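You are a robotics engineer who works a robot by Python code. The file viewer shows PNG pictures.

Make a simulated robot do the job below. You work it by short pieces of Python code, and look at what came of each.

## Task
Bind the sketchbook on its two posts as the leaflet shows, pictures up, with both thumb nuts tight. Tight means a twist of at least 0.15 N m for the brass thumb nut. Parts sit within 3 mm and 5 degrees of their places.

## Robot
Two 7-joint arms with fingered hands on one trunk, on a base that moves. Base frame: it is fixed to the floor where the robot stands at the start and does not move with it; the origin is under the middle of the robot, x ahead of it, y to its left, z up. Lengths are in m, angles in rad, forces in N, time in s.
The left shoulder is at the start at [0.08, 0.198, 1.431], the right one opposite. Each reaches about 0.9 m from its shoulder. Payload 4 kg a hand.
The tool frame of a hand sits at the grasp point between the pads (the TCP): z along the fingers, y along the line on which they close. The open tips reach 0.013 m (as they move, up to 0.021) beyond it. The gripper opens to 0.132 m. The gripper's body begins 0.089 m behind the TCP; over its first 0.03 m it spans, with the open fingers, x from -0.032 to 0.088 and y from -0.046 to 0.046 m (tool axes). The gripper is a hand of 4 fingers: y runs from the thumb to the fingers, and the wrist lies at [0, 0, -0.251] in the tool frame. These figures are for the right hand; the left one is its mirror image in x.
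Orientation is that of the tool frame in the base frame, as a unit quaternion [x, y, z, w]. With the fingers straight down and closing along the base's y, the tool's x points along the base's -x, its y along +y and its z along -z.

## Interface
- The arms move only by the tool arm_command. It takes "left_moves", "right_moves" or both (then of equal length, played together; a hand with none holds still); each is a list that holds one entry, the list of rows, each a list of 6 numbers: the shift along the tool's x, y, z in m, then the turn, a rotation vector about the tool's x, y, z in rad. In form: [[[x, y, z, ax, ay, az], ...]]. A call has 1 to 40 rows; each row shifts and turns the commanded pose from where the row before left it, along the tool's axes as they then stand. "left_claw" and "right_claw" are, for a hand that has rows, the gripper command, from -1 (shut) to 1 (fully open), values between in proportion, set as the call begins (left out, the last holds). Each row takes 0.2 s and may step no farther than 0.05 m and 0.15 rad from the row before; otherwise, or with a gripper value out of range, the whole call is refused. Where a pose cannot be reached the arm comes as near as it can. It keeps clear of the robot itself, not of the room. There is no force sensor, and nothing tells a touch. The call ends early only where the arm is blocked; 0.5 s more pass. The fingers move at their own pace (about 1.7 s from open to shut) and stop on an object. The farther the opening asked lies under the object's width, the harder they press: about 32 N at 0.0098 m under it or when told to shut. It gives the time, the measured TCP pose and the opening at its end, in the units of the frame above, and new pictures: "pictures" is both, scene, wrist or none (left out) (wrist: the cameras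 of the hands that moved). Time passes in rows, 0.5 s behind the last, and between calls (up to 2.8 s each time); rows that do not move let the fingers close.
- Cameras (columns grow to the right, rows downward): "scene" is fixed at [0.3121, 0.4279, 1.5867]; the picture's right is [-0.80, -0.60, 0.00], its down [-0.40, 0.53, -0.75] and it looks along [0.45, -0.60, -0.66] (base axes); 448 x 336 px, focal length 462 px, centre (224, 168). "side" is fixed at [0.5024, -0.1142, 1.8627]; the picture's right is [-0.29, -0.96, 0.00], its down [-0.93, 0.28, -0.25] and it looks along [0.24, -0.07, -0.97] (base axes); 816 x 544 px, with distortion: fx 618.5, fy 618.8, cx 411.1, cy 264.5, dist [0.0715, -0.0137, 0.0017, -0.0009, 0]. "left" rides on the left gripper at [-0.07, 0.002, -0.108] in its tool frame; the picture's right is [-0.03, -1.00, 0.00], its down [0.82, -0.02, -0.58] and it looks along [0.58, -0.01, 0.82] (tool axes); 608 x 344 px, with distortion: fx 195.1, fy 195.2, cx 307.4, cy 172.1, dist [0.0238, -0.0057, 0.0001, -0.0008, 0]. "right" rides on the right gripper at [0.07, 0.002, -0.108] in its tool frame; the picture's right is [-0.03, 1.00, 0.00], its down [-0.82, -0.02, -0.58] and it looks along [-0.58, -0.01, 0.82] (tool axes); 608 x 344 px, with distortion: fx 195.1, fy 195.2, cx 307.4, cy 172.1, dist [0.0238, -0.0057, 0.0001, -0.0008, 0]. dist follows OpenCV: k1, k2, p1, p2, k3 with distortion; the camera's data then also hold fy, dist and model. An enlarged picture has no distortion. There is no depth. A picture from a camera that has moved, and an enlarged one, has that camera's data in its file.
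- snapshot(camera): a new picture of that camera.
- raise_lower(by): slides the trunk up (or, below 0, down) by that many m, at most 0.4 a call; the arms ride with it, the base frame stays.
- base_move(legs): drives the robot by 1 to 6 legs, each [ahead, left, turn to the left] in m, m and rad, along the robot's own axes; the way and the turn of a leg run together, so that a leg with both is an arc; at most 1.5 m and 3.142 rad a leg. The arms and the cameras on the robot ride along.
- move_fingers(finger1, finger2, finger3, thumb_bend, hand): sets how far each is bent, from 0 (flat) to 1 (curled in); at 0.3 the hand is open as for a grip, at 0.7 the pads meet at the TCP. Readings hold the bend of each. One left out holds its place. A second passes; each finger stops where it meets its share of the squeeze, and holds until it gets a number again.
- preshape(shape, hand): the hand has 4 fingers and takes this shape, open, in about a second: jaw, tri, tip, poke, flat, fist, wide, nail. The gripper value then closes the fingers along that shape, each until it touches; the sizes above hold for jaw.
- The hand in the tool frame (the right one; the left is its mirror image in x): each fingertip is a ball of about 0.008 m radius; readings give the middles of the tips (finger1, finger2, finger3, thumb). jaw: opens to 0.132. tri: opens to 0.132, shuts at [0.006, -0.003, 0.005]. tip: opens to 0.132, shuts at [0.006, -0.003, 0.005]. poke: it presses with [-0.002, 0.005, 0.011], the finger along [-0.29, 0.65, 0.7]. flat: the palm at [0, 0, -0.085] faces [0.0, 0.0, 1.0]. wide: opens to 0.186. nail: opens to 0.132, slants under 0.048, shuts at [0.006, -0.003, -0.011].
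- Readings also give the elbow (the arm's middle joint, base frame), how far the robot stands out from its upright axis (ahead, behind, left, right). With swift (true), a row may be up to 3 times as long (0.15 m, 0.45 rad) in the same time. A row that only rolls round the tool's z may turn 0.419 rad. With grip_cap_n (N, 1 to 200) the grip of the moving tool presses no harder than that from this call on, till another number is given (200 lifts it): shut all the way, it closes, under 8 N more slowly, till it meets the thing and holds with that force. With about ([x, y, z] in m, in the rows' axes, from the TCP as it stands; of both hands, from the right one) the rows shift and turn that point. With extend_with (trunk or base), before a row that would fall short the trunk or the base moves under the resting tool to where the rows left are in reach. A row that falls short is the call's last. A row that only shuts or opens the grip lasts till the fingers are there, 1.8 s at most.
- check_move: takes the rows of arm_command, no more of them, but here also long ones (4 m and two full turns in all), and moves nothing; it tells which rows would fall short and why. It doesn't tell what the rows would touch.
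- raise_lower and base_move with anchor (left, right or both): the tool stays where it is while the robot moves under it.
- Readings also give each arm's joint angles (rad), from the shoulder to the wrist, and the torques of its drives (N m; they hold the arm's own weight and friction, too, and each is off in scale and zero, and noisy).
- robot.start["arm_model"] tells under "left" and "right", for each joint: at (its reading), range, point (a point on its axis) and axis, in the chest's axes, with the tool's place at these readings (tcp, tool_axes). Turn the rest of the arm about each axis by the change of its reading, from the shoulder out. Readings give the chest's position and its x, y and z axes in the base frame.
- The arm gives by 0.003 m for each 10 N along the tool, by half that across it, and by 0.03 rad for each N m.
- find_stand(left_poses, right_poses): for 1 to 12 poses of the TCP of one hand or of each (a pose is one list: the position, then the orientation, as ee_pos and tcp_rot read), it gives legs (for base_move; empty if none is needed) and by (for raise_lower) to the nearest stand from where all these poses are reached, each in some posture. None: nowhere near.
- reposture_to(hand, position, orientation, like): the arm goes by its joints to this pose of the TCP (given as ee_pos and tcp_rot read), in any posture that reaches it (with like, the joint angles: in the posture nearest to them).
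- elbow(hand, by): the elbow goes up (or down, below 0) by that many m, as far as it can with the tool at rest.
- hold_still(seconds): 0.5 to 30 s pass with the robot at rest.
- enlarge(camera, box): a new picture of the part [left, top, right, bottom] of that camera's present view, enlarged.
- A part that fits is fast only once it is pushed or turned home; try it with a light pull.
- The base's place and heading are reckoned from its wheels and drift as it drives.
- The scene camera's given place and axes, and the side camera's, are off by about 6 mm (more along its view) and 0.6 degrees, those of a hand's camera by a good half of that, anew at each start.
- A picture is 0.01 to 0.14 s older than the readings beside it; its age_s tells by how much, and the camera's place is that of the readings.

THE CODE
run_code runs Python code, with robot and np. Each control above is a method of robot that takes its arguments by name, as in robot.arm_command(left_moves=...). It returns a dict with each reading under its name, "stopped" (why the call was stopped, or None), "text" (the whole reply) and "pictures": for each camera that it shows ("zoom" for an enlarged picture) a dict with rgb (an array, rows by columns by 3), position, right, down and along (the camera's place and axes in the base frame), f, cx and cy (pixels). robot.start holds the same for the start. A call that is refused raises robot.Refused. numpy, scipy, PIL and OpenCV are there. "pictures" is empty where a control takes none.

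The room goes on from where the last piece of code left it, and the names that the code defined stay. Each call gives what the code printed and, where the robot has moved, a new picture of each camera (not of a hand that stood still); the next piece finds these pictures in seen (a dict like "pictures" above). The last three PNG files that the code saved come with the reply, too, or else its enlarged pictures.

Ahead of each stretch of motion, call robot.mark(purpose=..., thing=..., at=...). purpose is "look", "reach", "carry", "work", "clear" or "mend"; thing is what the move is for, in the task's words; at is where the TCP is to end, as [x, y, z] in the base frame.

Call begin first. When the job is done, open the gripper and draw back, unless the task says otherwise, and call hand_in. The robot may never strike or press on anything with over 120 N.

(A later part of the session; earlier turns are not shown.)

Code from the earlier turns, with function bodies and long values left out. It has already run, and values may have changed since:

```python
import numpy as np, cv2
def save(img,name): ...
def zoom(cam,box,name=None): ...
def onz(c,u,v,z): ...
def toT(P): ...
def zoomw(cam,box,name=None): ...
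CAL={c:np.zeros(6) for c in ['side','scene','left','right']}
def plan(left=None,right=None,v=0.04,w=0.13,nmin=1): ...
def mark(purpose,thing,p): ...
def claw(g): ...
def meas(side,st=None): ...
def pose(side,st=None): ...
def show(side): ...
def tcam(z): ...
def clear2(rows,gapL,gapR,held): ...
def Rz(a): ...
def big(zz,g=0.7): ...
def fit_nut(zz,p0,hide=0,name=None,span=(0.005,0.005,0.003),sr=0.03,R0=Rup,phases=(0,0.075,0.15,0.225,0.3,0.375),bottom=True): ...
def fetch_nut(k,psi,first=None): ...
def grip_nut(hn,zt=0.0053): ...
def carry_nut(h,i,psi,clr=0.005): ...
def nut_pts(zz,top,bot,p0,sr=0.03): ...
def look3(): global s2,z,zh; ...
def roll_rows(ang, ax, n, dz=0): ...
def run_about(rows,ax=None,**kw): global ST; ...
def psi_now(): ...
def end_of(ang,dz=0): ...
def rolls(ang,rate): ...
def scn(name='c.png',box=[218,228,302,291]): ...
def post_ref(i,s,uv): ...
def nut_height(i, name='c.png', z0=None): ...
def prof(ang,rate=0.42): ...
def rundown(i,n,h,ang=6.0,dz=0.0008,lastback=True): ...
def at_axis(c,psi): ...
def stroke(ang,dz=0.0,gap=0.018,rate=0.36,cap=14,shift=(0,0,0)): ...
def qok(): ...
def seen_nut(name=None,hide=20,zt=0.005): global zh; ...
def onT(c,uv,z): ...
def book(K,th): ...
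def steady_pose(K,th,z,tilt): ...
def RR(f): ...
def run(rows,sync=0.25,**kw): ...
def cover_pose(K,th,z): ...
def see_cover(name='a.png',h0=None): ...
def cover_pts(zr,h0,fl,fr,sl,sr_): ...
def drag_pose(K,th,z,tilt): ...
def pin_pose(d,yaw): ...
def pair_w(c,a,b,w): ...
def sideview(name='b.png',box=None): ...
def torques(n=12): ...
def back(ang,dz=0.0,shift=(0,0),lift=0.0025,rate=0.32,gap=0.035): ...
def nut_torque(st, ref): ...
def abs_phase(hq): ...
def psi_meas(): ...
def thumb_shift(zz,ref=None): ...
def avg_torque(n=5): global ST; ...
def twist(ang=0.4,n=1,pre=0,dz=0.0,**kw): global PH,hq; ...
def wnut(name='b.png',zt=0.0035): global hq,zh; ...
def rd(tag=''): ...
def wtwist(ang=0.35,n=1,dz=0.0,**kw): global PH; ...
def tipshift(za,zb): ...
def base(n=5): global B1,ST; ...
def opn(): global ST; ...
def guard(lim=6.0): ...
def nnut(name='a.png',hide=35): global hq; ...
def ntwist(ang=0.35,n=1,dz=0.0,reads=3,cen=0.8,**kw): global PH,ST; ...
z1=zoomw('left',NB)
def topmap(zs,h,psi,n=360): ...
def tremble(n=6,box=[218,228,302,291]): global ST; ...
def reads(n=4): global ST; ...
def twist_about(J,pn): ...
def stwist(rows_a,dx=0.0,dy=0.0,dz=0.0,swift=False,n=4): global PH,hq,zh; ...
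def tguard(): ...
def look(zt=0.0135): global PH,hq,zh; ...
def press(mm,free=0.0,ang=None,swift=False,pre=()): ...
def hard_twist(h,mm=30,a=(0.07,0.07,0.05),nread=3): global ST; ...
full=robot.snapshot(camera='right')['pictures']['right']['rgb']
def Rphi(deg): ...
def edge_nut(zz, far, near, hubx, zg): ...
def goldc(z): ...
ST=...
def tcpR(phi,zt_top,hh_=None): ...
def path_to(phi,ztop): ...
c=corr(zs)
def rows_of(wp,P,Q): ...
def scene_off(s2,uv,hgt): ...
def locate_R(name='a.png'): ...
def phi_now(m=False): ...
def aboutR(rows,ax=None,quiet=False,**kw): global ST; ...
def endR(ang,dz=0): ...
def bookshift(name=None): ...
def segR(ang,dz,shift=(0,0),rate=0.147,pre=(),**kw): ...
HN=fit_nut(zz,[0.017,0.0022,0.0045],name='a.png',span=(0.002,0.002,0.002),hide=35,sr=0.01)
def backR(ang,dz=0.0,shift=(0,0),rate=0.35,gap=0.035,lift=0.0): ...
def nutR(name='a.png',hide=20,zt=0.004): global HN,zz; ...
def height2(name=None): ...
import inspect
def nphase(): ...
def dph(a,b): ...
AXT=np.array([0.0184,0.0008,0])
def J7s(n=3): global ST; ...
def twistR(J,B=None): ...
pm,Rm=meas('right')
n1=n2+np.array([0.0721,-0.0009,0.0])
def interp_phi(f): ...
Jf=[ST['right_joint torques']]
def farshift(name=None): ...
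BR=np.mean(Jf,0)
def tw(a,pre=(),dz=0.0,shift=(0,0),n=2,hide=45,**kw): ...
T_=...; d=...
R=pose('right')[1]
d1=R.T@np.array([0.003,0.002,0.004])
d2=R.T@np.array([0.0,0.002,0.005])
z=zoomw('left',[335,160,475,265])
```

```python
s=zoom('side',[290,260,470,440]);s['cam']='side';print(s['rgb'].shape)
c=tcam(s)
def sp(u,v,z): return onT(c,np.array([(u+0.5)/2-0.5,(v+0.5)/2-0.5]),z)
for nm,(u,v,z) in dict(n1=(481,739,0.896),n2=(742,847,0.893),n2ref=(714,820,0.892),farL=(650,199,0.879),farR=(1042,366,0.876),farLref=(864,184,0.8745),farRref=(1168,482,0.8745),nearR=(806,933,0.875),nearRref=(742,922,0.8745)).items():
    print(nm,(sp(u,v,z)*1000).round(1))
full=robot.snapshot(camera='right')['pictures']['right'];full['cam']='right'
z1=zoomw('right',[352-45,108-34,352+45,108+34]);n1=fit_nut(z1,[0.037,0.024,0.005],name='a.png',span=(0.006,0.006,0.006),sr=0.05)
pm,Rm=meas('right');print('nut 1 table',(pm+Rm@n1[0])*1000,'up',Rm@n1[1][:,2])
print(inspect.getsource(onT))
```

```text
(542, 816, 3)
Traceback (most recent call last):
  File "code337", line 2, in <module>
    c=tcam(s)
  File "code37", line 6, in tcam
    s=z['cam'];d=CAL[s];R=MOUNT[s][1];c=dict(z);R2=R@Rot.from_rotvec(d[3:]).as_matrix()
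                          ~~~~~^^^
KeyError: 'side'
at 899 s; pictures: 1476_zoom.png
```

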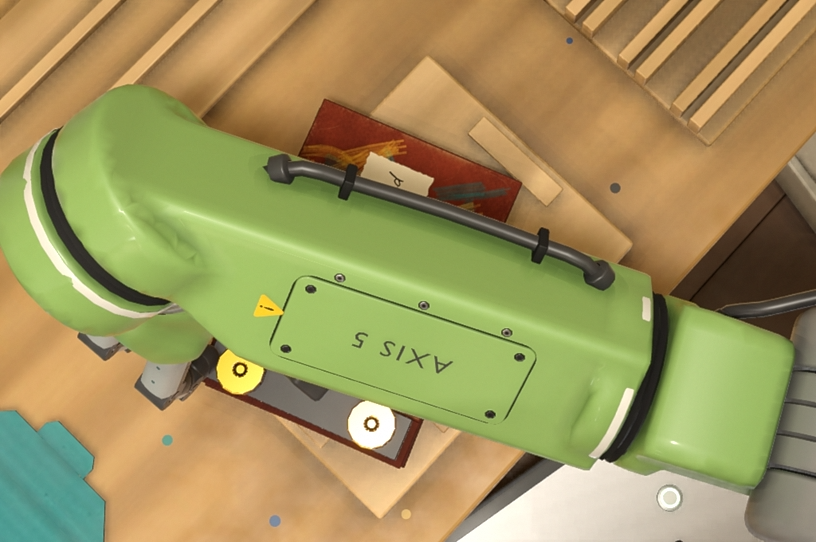

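```python
print(CAL.keys())
c=s
def sp(u,v,z): return toT(onz(c,(u+0.5)/2-0.5,(v+0.5)/2-0.5,z))
Q={}
for nm,(u,v,z) in dict(n1=(481,739,0.896),n2=(742,847,0.893),n2ref=(714,820,0.892),farL=(650,199,0.879),farR=(1042,366,0.876),farLref=(864,184,0.8745),farRref=(1168,482,0.8745),nearR=(806,933,0.875),nearRref=(742,922,0.8745),
   jigA=(855,112,0.8337),jigB=(1264,488,0.8337),jigC=(762,1035,0.8337),fenceFar1=(937,266,0.8367),fenceFar2=(1096,410,0.8367)).items():
    Q[nm]=sp(u,v,z);print(nm,(Q[nm]*1000).round(1))
ang=lambda a,b:np.degrees(np.arctan2(*(a-b)[[1,0]]))
print('yaw now',ang(Q['n1'],Q['n2']),ang(Q['farL'],Q['farR']),'ref',ang(Q['farLref'],Q['farRref']),'jig',ang(Q['jigA'],Q['jigB']))
z1=zoomw('right',[352-45,108-34,352+45,108+34]);n1=fit_nut(z1,[0.037,0.024,0.005],name='a.png',span=(0.006,0.006,0.006),sr=0.05)
pm,Rm=meas('right');print('nut 1 table',(pm+Rm@n1[0])*1000,'up',Rm@n1[1][:,2])
```

```text
dict_keys(['side', 'scene', 'left', 'right'])
n1 [ 22.8  26.3 896. ]
n2 [-44.1   0.7 893. ]
n2ref [-34.2   0.7 892. ]
farL [  92.4 -104.7  879. ]
farR [ -14.8 -143.2  876. ]
farLref [  54.  -147.2  874.5]
farRref [ -60.  -143.3  874.5]
nearR [-69.7   5.4 875. ]
nearRref [-55.8  14.6 874.5]
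jigA [  77.2 -165.9  833.7]
jigB [ -78.1 -165.2  833.7]
jigC [-77.3  33.3 833.7]
fenceFar1 [  29.7 -149.   836.7]
fenceFar2 [ -29.9 -149.3  836.7]
yaw now 20.965826537021556 19.77513753392346 ref -1.9496923757352045 jig -0.25174879439567865
nut top in tool [35.28 26.7   4.61] tilt [-0.9 -1. ] phase 15.8 score 0.68
nut 1 table [ 21.5489  27.5108 896.1305] up [-0.016  -0.0125  0.9998]
at 899 s; pictures: a.png
```

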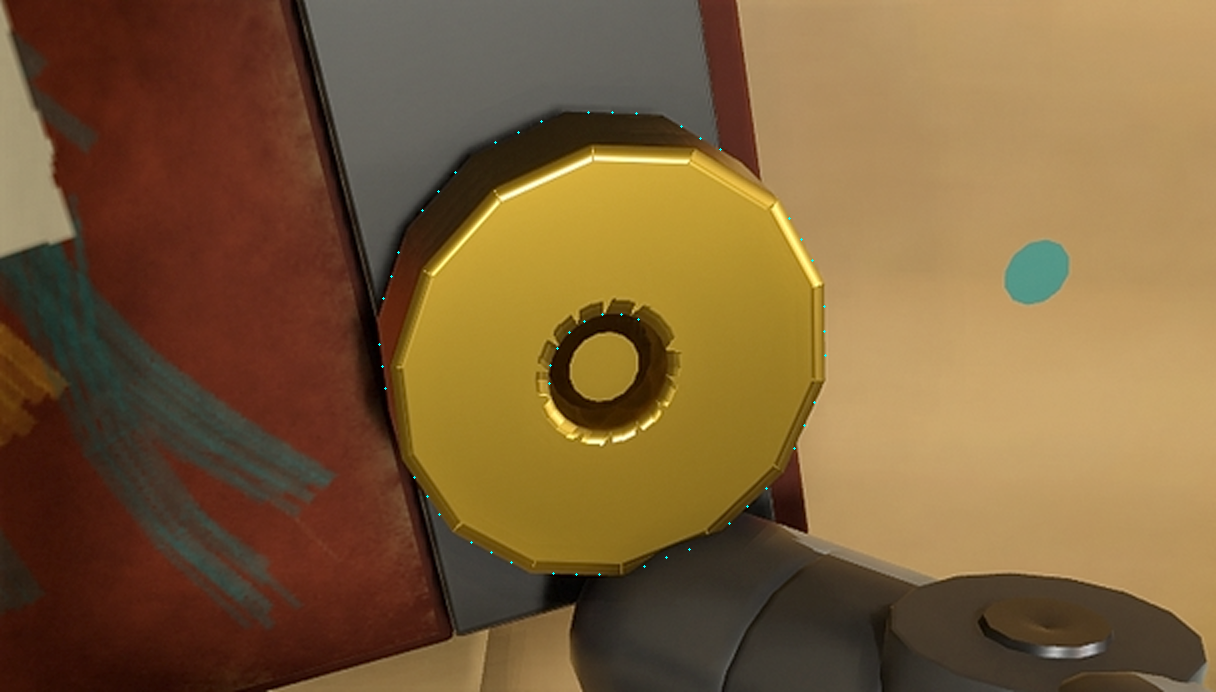

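```python
pm,Rm=meas('right');pe,Re=pose('right');offR=np.array([0.0031,-0.0012,0.0035])
N1=pm+Rm@n1[0]-(0.5*(pm-pe)+0.5*offR)      # nut 1 top in commanded coordinates
def hp(N,phi,zt,v=(0.0180,0.0021)): R_=Rphi(phi);return N-R_@np.array([v[0],v[1],zt]),R_
wp=[(pe+[-0.001,0.012,0.003],Re),hp(N1+[0.007,0.001,0],-160,0.0075),hp(N1,-142,0.006),hp(N1,-139,0.0028)]
rows=plan(right=wp,v=0.012,w=0.13);print(len(rows['right']),robot.check_move(right_moves=[rows['right']])['text'][:120])
mark('mend','sketchbook',wp[-1][0])
run(rows,sync=0.0)
nutR('a.png',zt=0.003);print(ST['right_joint torques'])
s=zoom('side',[290,260,470,440]);save(big(s,0.7),'b.png')
```

```text
8 every row is in reach
right fingertips at the last pose, as now bent (base frame): [[0.57, 0.005, 0.895], [0.582, 0.039,
right p [0.0365 0.0382 0.8995] d [ 3.  -0.5  3.8] dR [-0.24  0.09 -0.1 ] gap 0.0506 q [-0.78, -0.089, 0.517, 1.34, 2.354, 2.213, 0.639]
nut top in tool [17.86  1.4   3.43] tilt [-0.2 -0.8] phase 1.3 score 0.73
[-0.25, 10.06, 10.53, 7.04, 0.02, 0.1, -0.09]
at 901 s; pictures: scene, right, side, a.png, b.png
```

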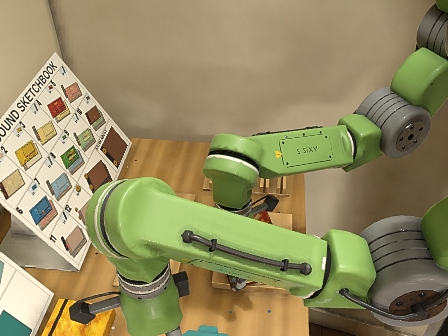

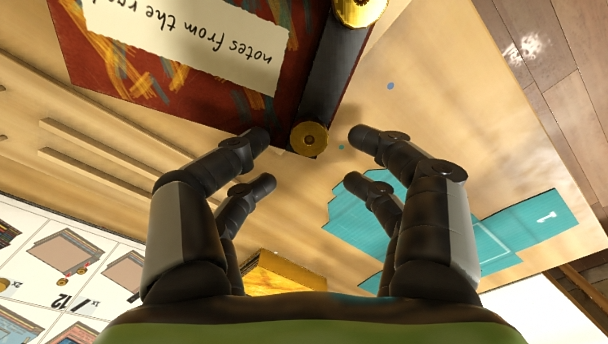

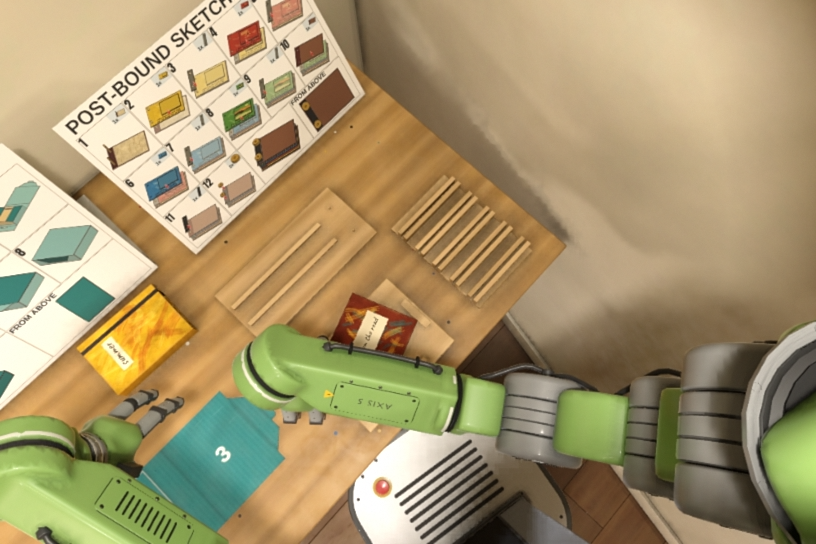

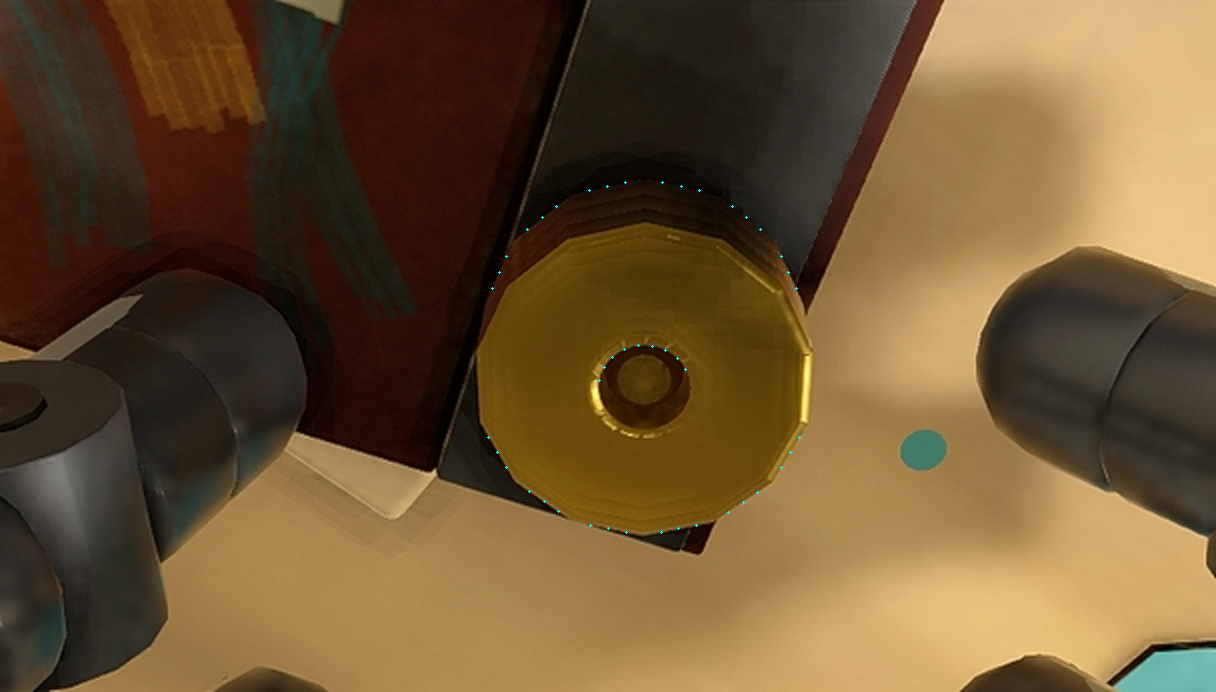

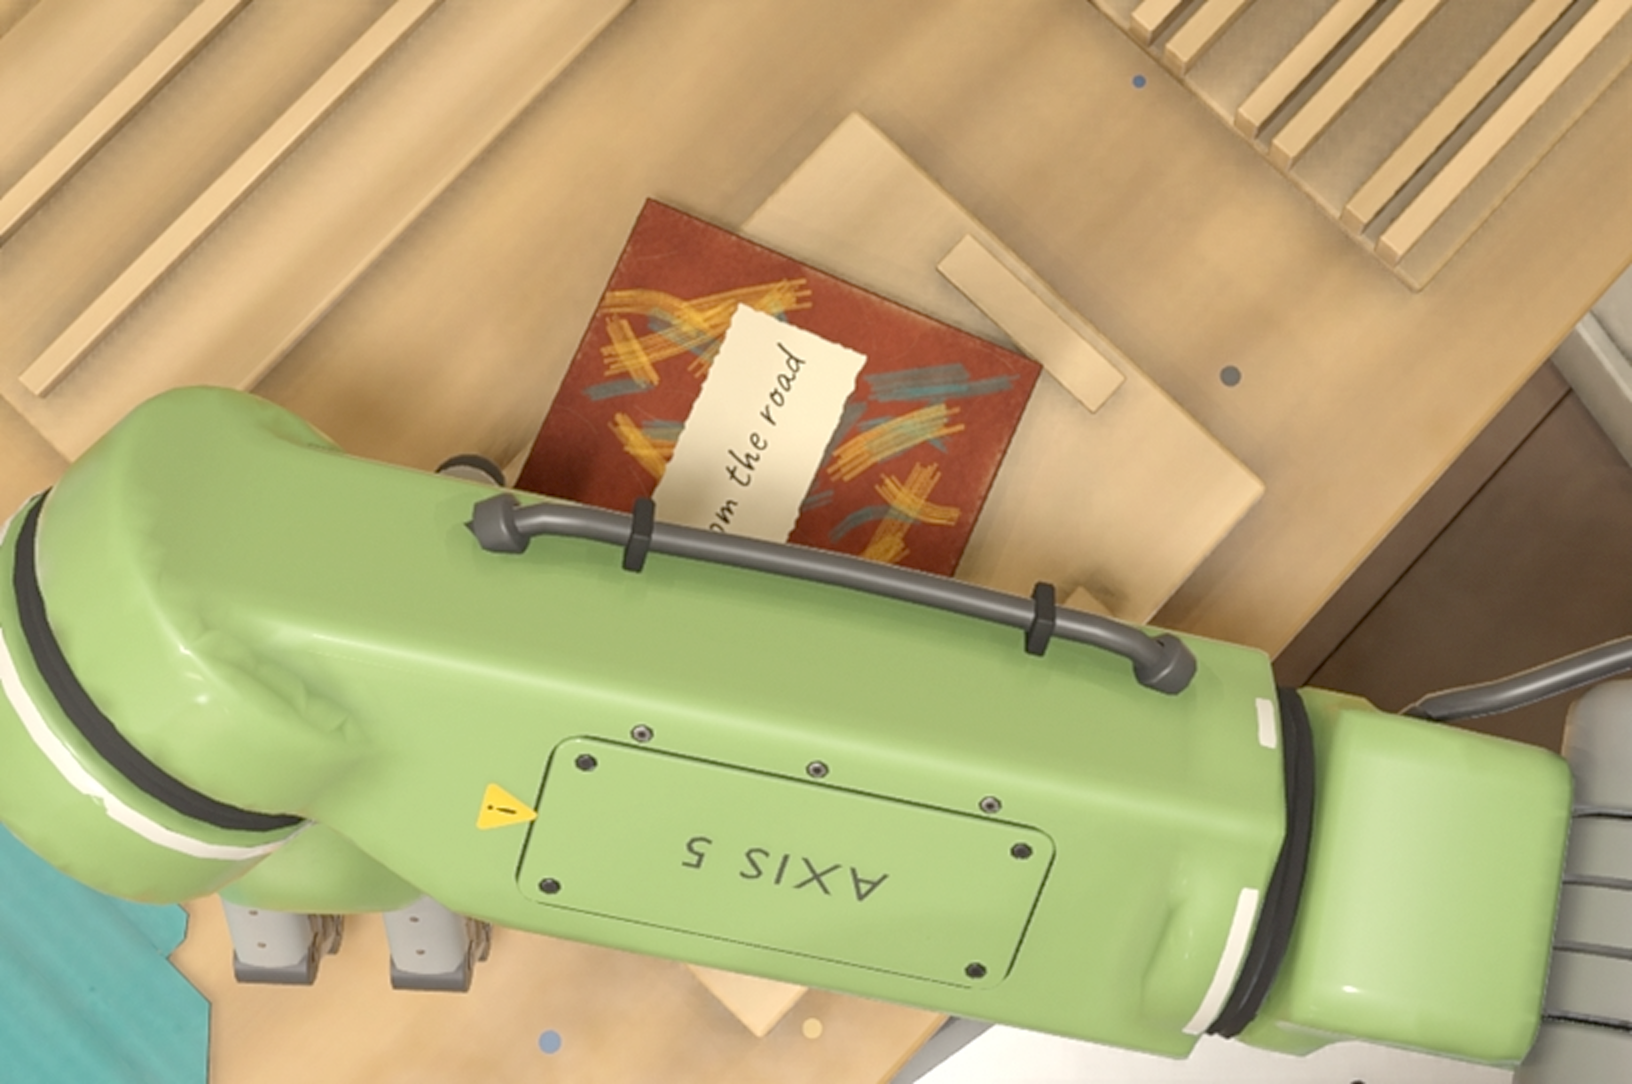

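```python
mark('mend','sketchbook',pose('right')[0]-[0,0,0.0021])
aboutR([[0,0,0.0021,0,0,0]],ax=AXT,right_claw=claw(0.034))
nutR(None,zt=0.001);Jf=[ST['right_joint torques']]
e=HN[0][0]-0.0178;print('x off',e*1000)
if abs(e)<0.0007:
    aboutR([[0.]*6]*3,ax=AXT,right_claw=-1,grip_cap_n=9)
    print((np.array(ST['right_fingertips'])*1000).round(1).tolist())
    nutR('a.png',hide=35,zt=0.001)
```

```text
t 902.0 phi -139 axis [ 22.   26.  897.9] d [ 2.9 -1.3  4.2] dRz -0.3 tips y [ 26.3  26.  -26.6 -26.3] q [-0.777, -0.087, 0.508, 1.339, 2.361, 2.201, 0.644] tq [0.44, 10.34, 10.88, 7.12, 0.02, 0.11, -0.15]
nut top in tool [17.4   2.14  0.48] tilt [-0.2 -0.8] phase 1.8 score 0.79
x off -0.39678974464153405
t 904.7 phi -139 axis [ 21.8  25.9 897.8] d [ 2.8 -1.4  4.1] dRz -0.3 tips y [ 19.4   5.8  -5.9 -17. ] q [-0.777, -0.089, 0.508, 1.34, 2.361, 2.201, 0.644] tq [0.0, 11.04, 11.64, 7.17, -0.07, 0.21, -0.1]
[[17.7, 19.4, 5.0], [-18.1, 5.8, 5.6], [-17.9, -5.9, 5.3], [18.0, -17.0, 5.5]]
nut top in tool [16.87  2.3   0.55] tilt [ 0.  -0.9] phase 1.9 score 0.75
at 905 s; pictures: scene, right, side, a.png
```

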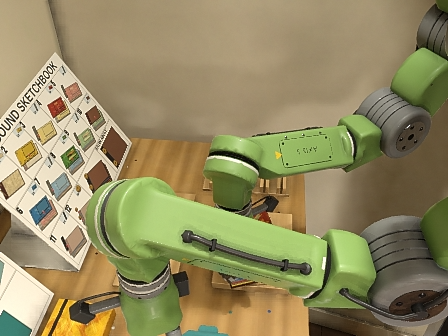

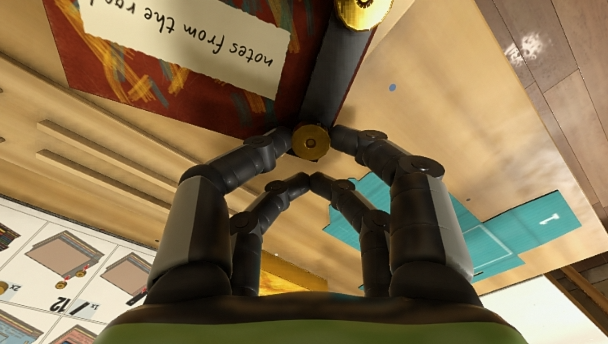

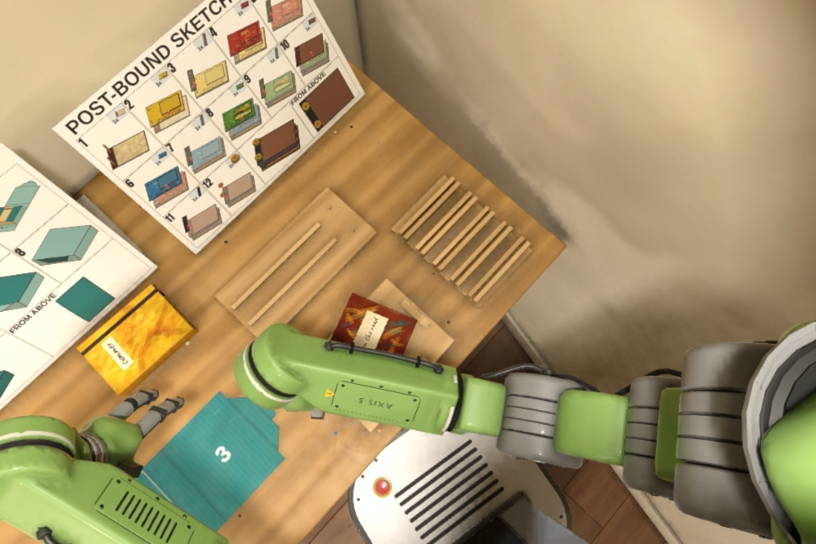

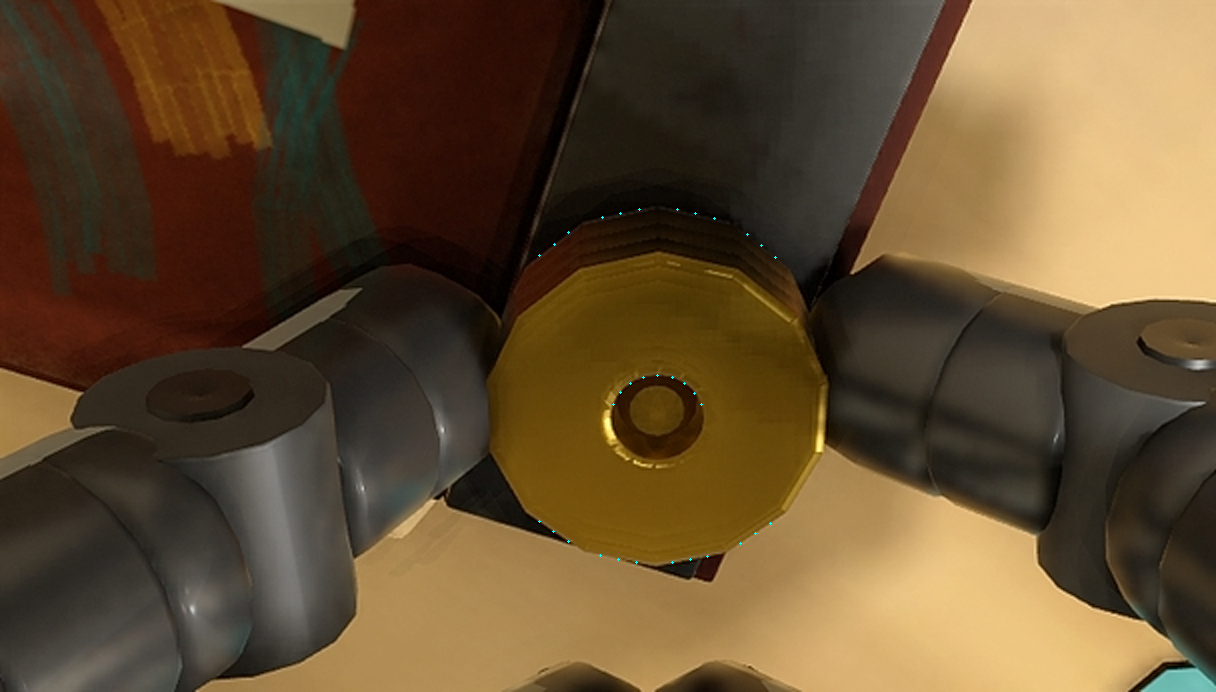

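```python
def bookpose(name=None,z=0.876):
    s=zoom('side',[290,260,470,440]);im=s['rgb'].astype(int)
    if name: save(big(s,0.7),name)
    m=((im[...,0]>1.55*im[...,1])&(im[...,0]>70)).astype(np.uint8);m[300:]=0;m[:,640:]=0
    m=cv2.morphologyEx(m,cv2.MORPH_CLOSE,np.ones((3,3),np.uint8))
    n,lab,st,_=cv2.connectedComponentsWithStats(m);m=np.isin(lab,[i for i in range(1,n) if st[i,4]>150])
    ys,xs=np.nonzero(m);i=np.argmin(ys);x0=int(xs[i]);cols=[x for x in range(x0+6,x0+105) if m[:,x].any()]
    top=np.array([toT(onz(s,x,np.argmax(m[:,x])-0.5,z)) for x in cols]);k=np.polyfit(top[:,0],top[:,1],1)
    r=np.abs(np.polyval(k,top[:,0])-top[:,1]);g=r<max(0.0005,np.percentile(r,70));k=np.polyfit(top[g,0],top[g,1],1)
    cn=toT(onz(s,xs[i],ys[i]-0.5,z));yaw=np.degrees(np.arctan(k[0]))
    print('book yaw %.1f'%yaw,'far +X corner',(cn[:2]*1000).round(1));return yaw,cn
bookpose()
SW0=pose('right')[0]+pose('right')[1]@AXT;PH0=phi_now()
DN=np.array([0.035-0.0225,-0.0003-0.0262,0.0])
def swing(t0,t1,n=4,extra=(0,0,0),dphi=0,pre=(),**kw):
    f=lambda t:DN*t+np.array([0.001,0.002,0])*np.sin(np.pi*t)
    R=pose('right')[1];rows=[list(r) for r in pre];ts=np.linspace(t0,t1,n+1)
    for a,b in zip(ts[:-1],ts[1:]):
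        an=np.radians(20.3*(b-a)+dphi/n);d_=R.T@(f(b)-f(a)+np.array(extra)/n);rows.append([*d_,0,0,an]);R=R@Rz(an)
    mark('mend','sketchbook',pose('right')[0]+f(t1)-f(t0));aboutR(rows,ax=AXT,**kw)
    print(' tips',(np.array(ST['right_fingertips'])*1000)[[0,3]].round(1).tolist())
    nutR('a.png',hide=40,zt=0.001);return bookpose('b.png')
BR=np.array([0.1,10.5,11.0,7.1,-0.01,0.15,-0.12])
swing(0,0.25,pre=[[0.]*6]*2,grip_cap_n=14);twistR(ST['right_joint torques'])
```

```text
book yaw 19.5 far +X corner [  94.  -104.6]
t 906.3 phi -144 axis [ 24.9  22.  897.9] d [ 2.  -0.1  4.2] dRz -0.3 tips y [ 19.9   5.8  -5.2 -16.3] q [-0.759, -0.086, 0.503, 1.347, 2.36, 2.203, 0.714] tq [-0.06, 10.81, 10.84, 6.74, -0.22, 0.08, -0.13]
 tips [[18.0, 19.9, 5.3], [17.4, -16.3, 5.2]]
nut top in tool [16.09  2.85  0.69] tilt [-0.2 -1.7] phase 24.5 score 0.69
book yaw 17.2 far +X corner [  93.2 -110.6]
on nut: F [ 0.4 -0.7  0.1] twist 0.004
at 906 s; pictures: scene, right, side, a.png, b.png
```

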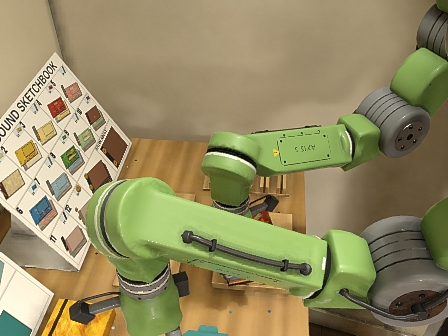

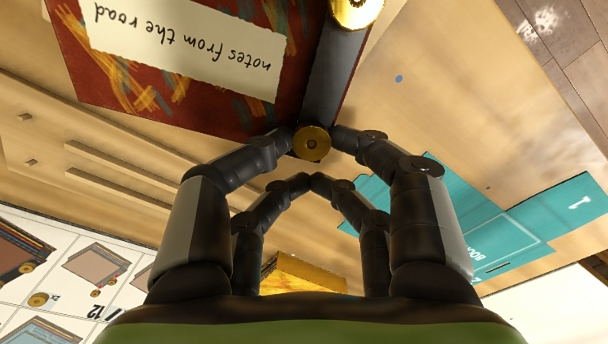

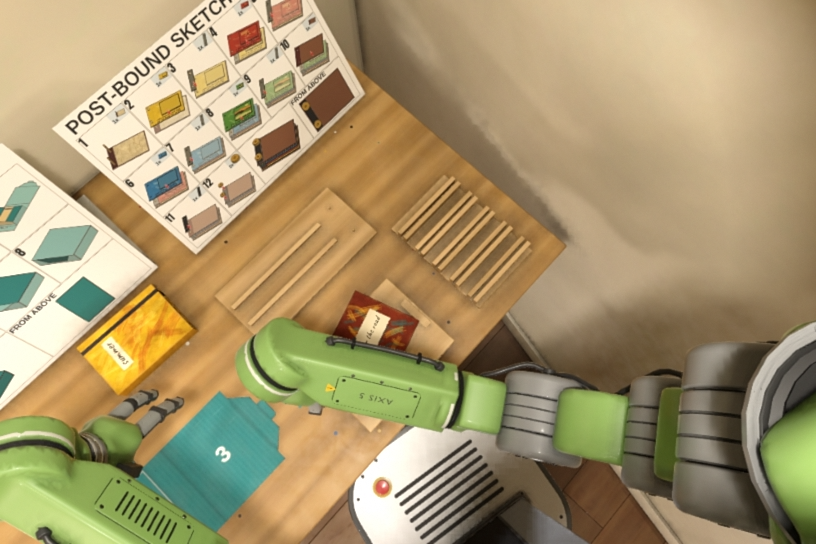

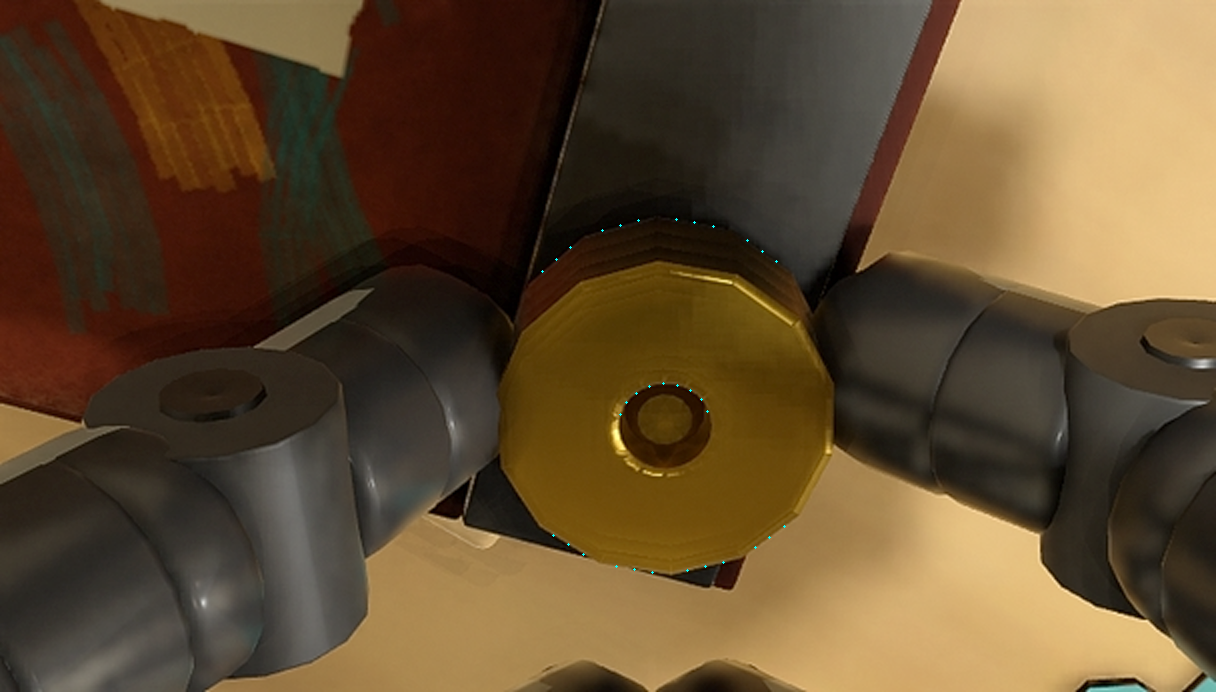

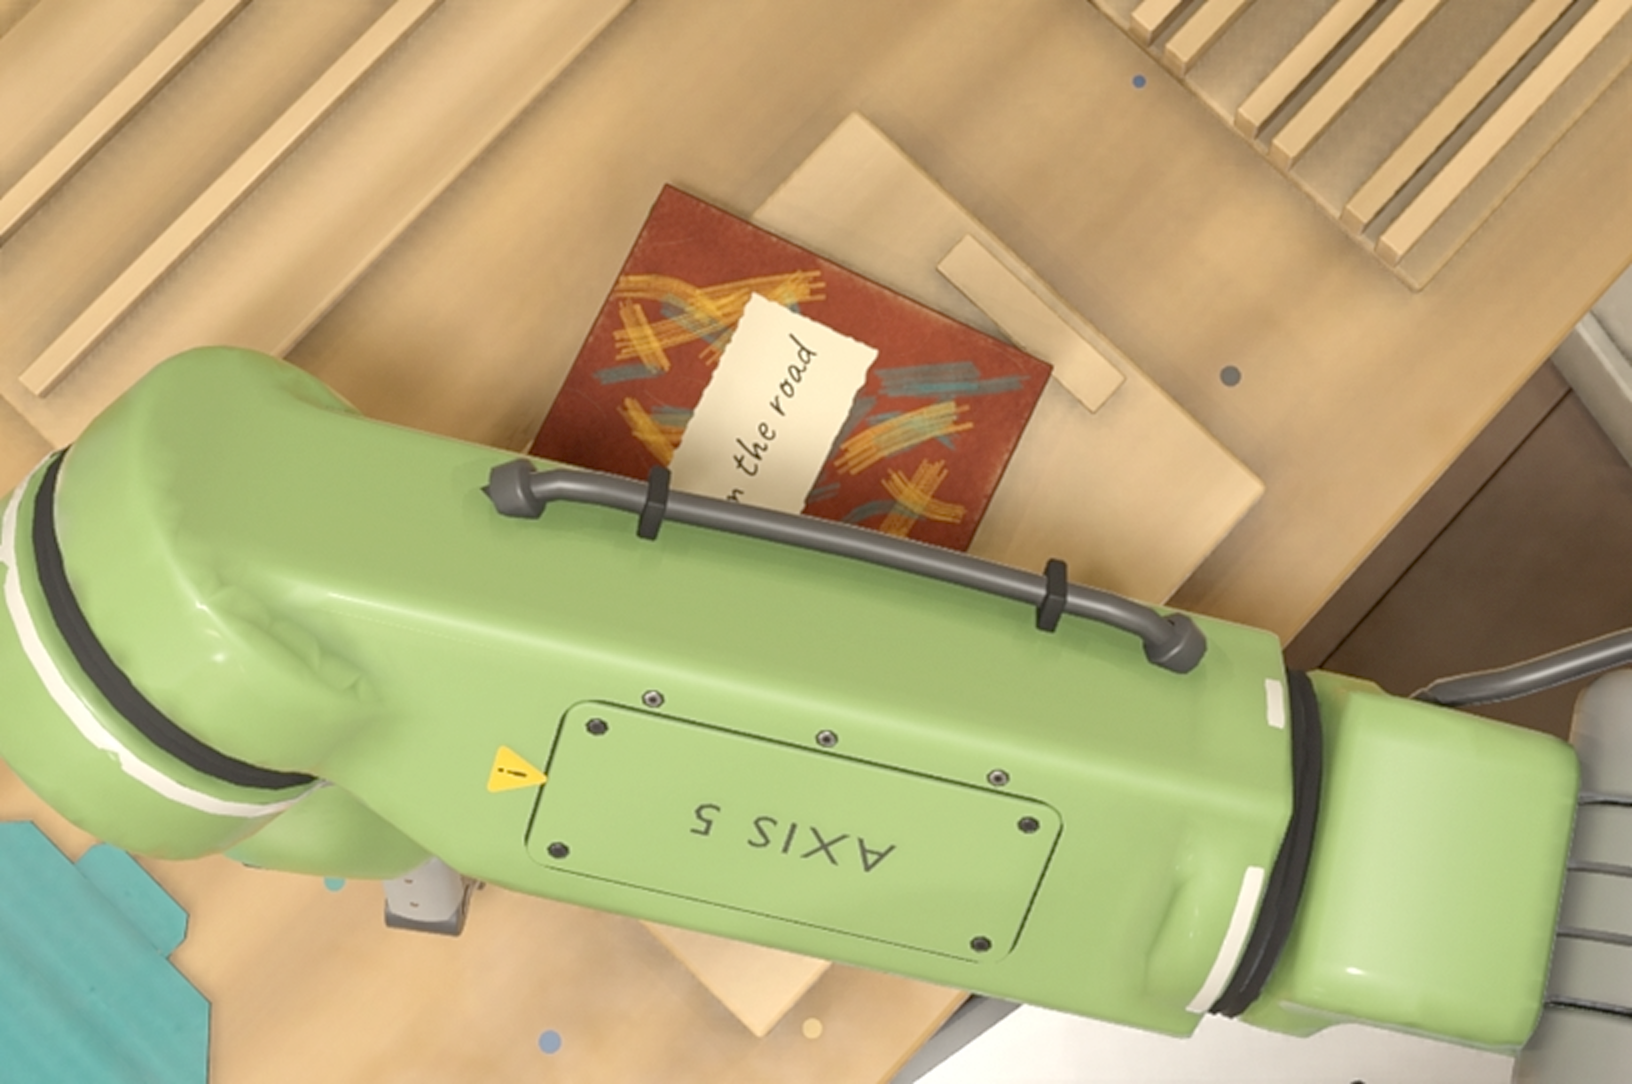

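```python
yaw,cn=bookpose(z=0.878)
Cb=cn+Rz(np.radians(yaw))@np.array([-0.057,0.0795,0]);print(Cb*1000)
pe,Re=pose('right');offR=np.array([0.0028,-0.0008,0.004])
G=np.array([Cb[0]-0.0005,Cb[1]-0.0015,0.8795])-offR;Rg=Rphi(-90+yaw)
wp=[(pe+[0,0,0.022],Re),(np.r_[(pe[:2]+G[:2])/2,0.922],Rphi(-110)),(np.r_[G[:2],0.912],Rg),(G,Rg)]
rows=plan(right=wp,v=0.02,w=0.14);print(len(rows['right']),robot.check_move(right_moves=[rows['right']])['text'][:200])
clear2(rows,0.13,0.132,None)
```

```text
book yaw 17.2 far +X corner [  92.7 -110.5]
[ 14.7761 -51.3639 878.    ]
14 every row is in reach
right fingertips at the last pose, as now bent (base frame): [[0.633, -0.105, 0.876], [0.616, -0.071, 0.875], [0.624, -0.063, 0.875], [0.657, -0.079, 0.876]]
hand-hand 0.101 left-rack 0.397 right-rack 0.095 right-wall 0.323
 posts [0.214 0.214 0.214 0.214 0.214 0.214 0.214 0.214 0.214 0.214 0.214 0.214 0.214 0.214] 0.21353450758316664
at 906 s; pictures: scene, side, 1493_zoom.png
```

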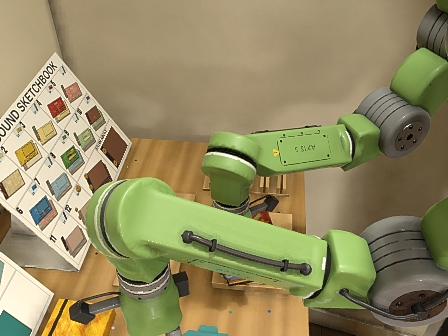

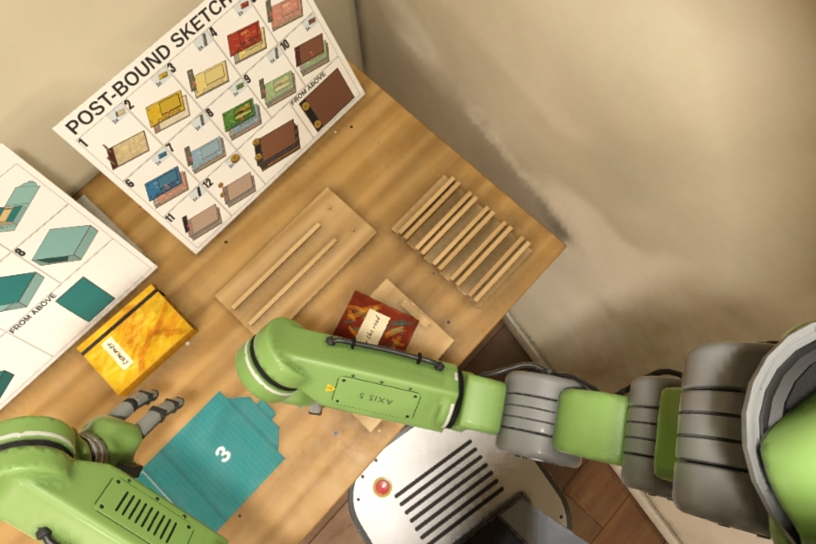

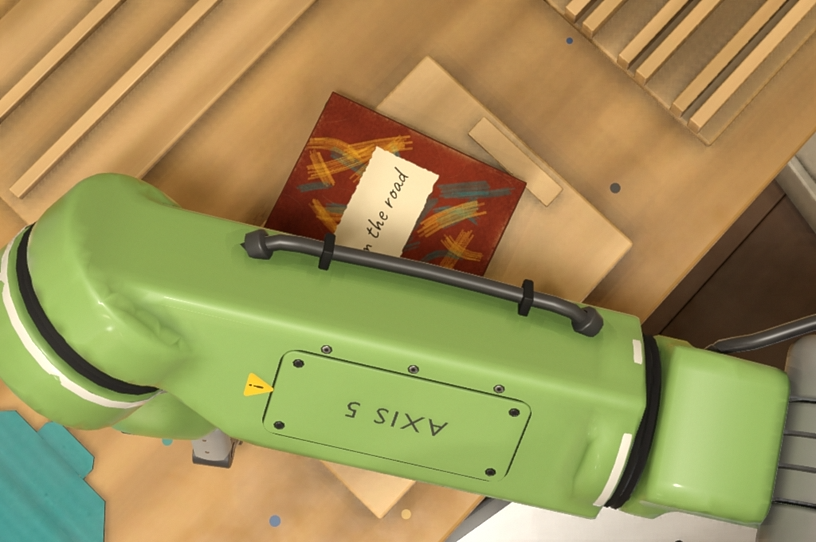

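```python
rows['right']=[[0,0,-0.0003,0,0,0]]+rows['right']
mark('mend','sketchbook',G)
run(rows,sync=0.0,right_claw=1.0)
print((np.array(ST['right_fingertips'])*1000).round(1).tolist(),ST['right_joint torques'])
z=zoomw('right',[130,40,490,244]);save(big(z,1.0),'a.png')
s=zoom('side',[290,260,470,440]);save(big(s,0.7),'b.png')
```

```text
right p [ 0.0146 -0.0516  0.8796] d [3.1 0.5 3.8] dR [-0.3   0.2  -0.31] gap 0.1316 q [-0.585, -0.372, 0.684, 1.389, 2.417, 2.108, -0.648]
[[17.4, 74.2, 5.4], [-17.8, 74.2, 6.1], [-17.6, -73.8, 4.8], [18.0, -74.4, 3.9]] [0.48, 6.89, 10.04, 7.33, 0.02, 0.07, -0.07]
at 912 s; pictures: scene, right, side, a.png, b.png
```

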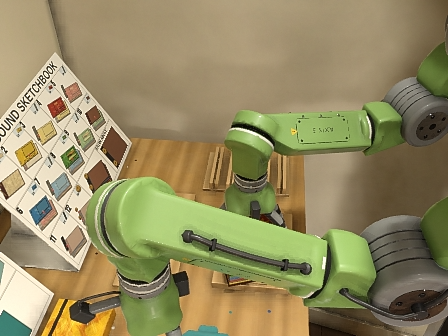

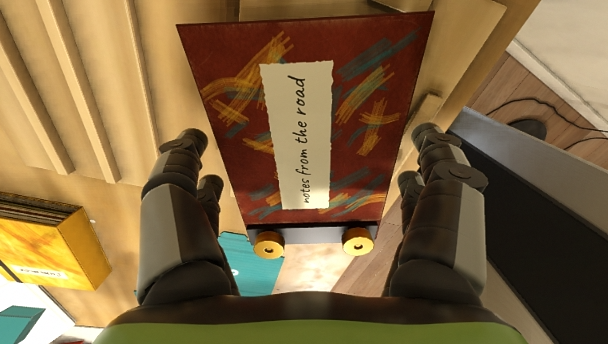

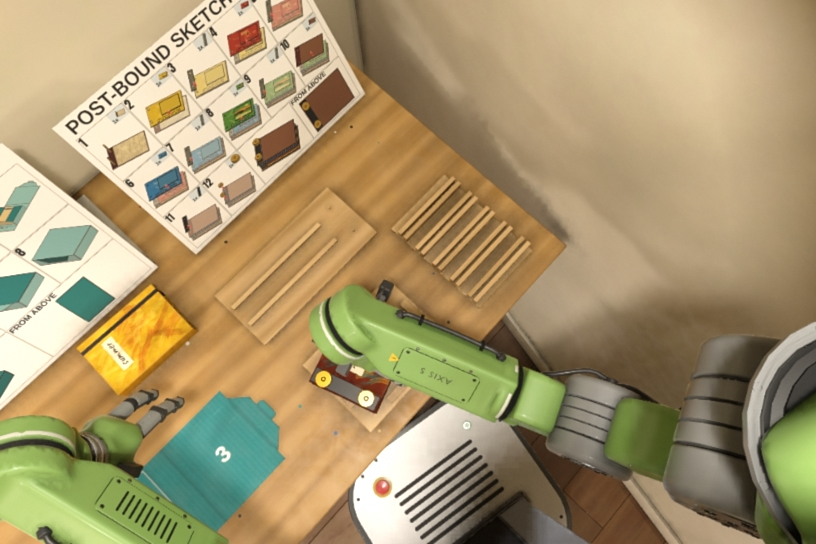

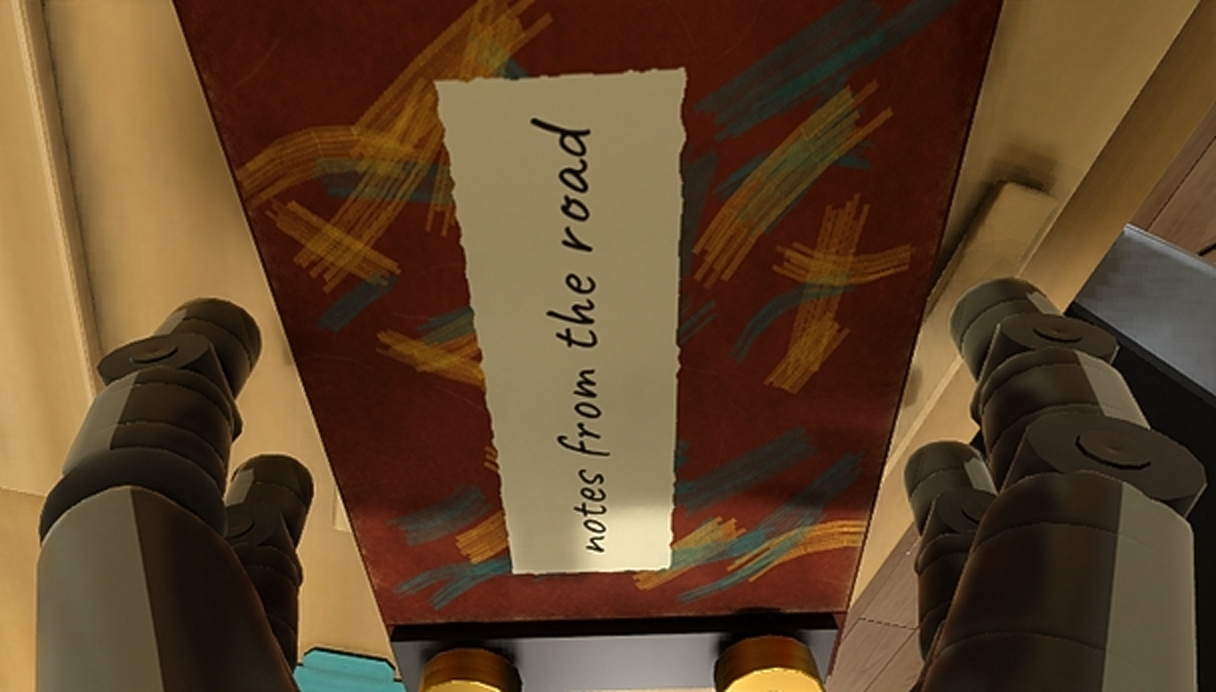

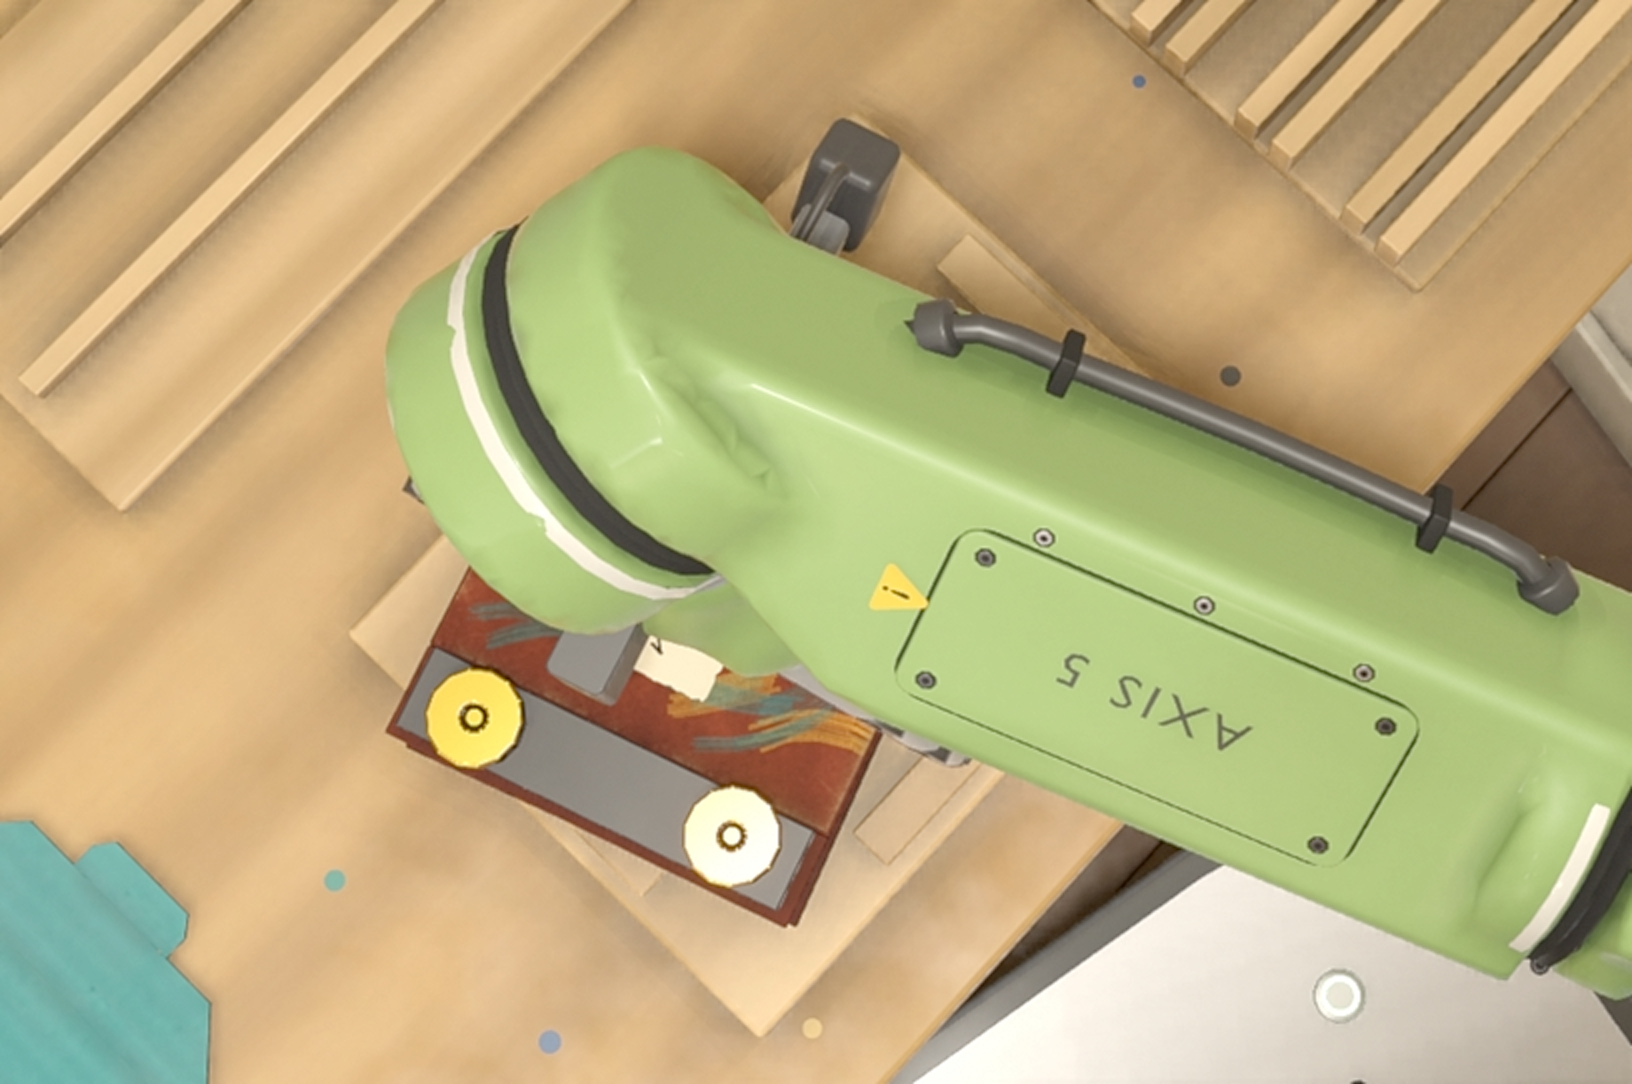

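```python
def nuts_side(name=None,z1=0.895,z2=0.893):
    s=zoom('side',[290,260,470,440]);im=s['rgb'].astype(np.float32)
    if name: save(big(s,0.7),name)
    R_,G_,B_=im[...,0],im[...,1],im[...,2]
    m=(((R_>200)&(B_<0.45*R_)&(G_>0.6*R_))|((R_>235)&(G_>225))).astype(np.uint8);m[:280]=0;m[480:]=0;m[:,450:]=0;m[:,160:]*=1
    m=cv2.morphologyEx(m,cv2.MORPH_CLOSE,np.ones((9,9),np.uint8));m=cv2.morphologyEx(m,cv2.MORPH_OPEN,cv2.getStructuringElement(cv2.MORPH_ELLIPSE,(25,25)))
    n,lab,st,ce=cv2.connectedComponentsWithStats(m);out=[(ce[i],st[i,4]) for i in range(1,n) if 1100<st[i,4]<2400];out.sort(key=lambda o:o[0][0]);print([(o[0].round(1).tolist(),int(o[1])) for o in out])
    if len(out)!=2: return None
    a,b=toT(onz(s,*out[0][0],z1)),toT(onz(s,*out[1][0],z2));yaw=np.degrees(np.arctan2(*(a-b)[[1,0]]))
    print('n1',(a[:2]*1000).round(1),'n2',(b[:2]*1000).round(1),'yaw %.1f dist %.1f'%(yaw,np.linalg.norm((a-b)[:2])*1000));return (a+b)/2,yaw
mark('mend','sketchbook',pose('right')[0])
aboutR([[0.]*6]*2,ax=np.zeros(3),right_claw=-1,grip_cap_n=7)
print((np.array(ST['right_fingertips'])*1000).round(1).tolist())
r_=nuts_side('b.png')
z=zoomw('right',[130,40,490,244]);save(big(z,1.0),'a.png')
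```

```text
t 913.2 phi -73 axis [ 14.5 -51.8 879.2] d [3.  0.3 3.4] dRz -0.3 tips y [ 59.8  61.6 -66.1 -63.7] q [-0.585, -0.372, 0.682, 1.391, 2.417, 2.105, -0.644] tq [-0.04, 8.62, 10.82, 7.46, 0.07, 0.09, -0.07]
[[17.7, 59.8, 4.6], [-17.2, 61.6, 3.6], [-17.7, -66.1, 5.7], [17.6, -63.7, 4.0]]
[([230.9, 354.1], 1695), ([358.5, 415.6], 1697)]
n1 [31.7 24.2] n2 [-37.    2.2] yaw 17.8 dist 72.1
at 914 s; pictures: scene, right, side, b.png, a.png
```

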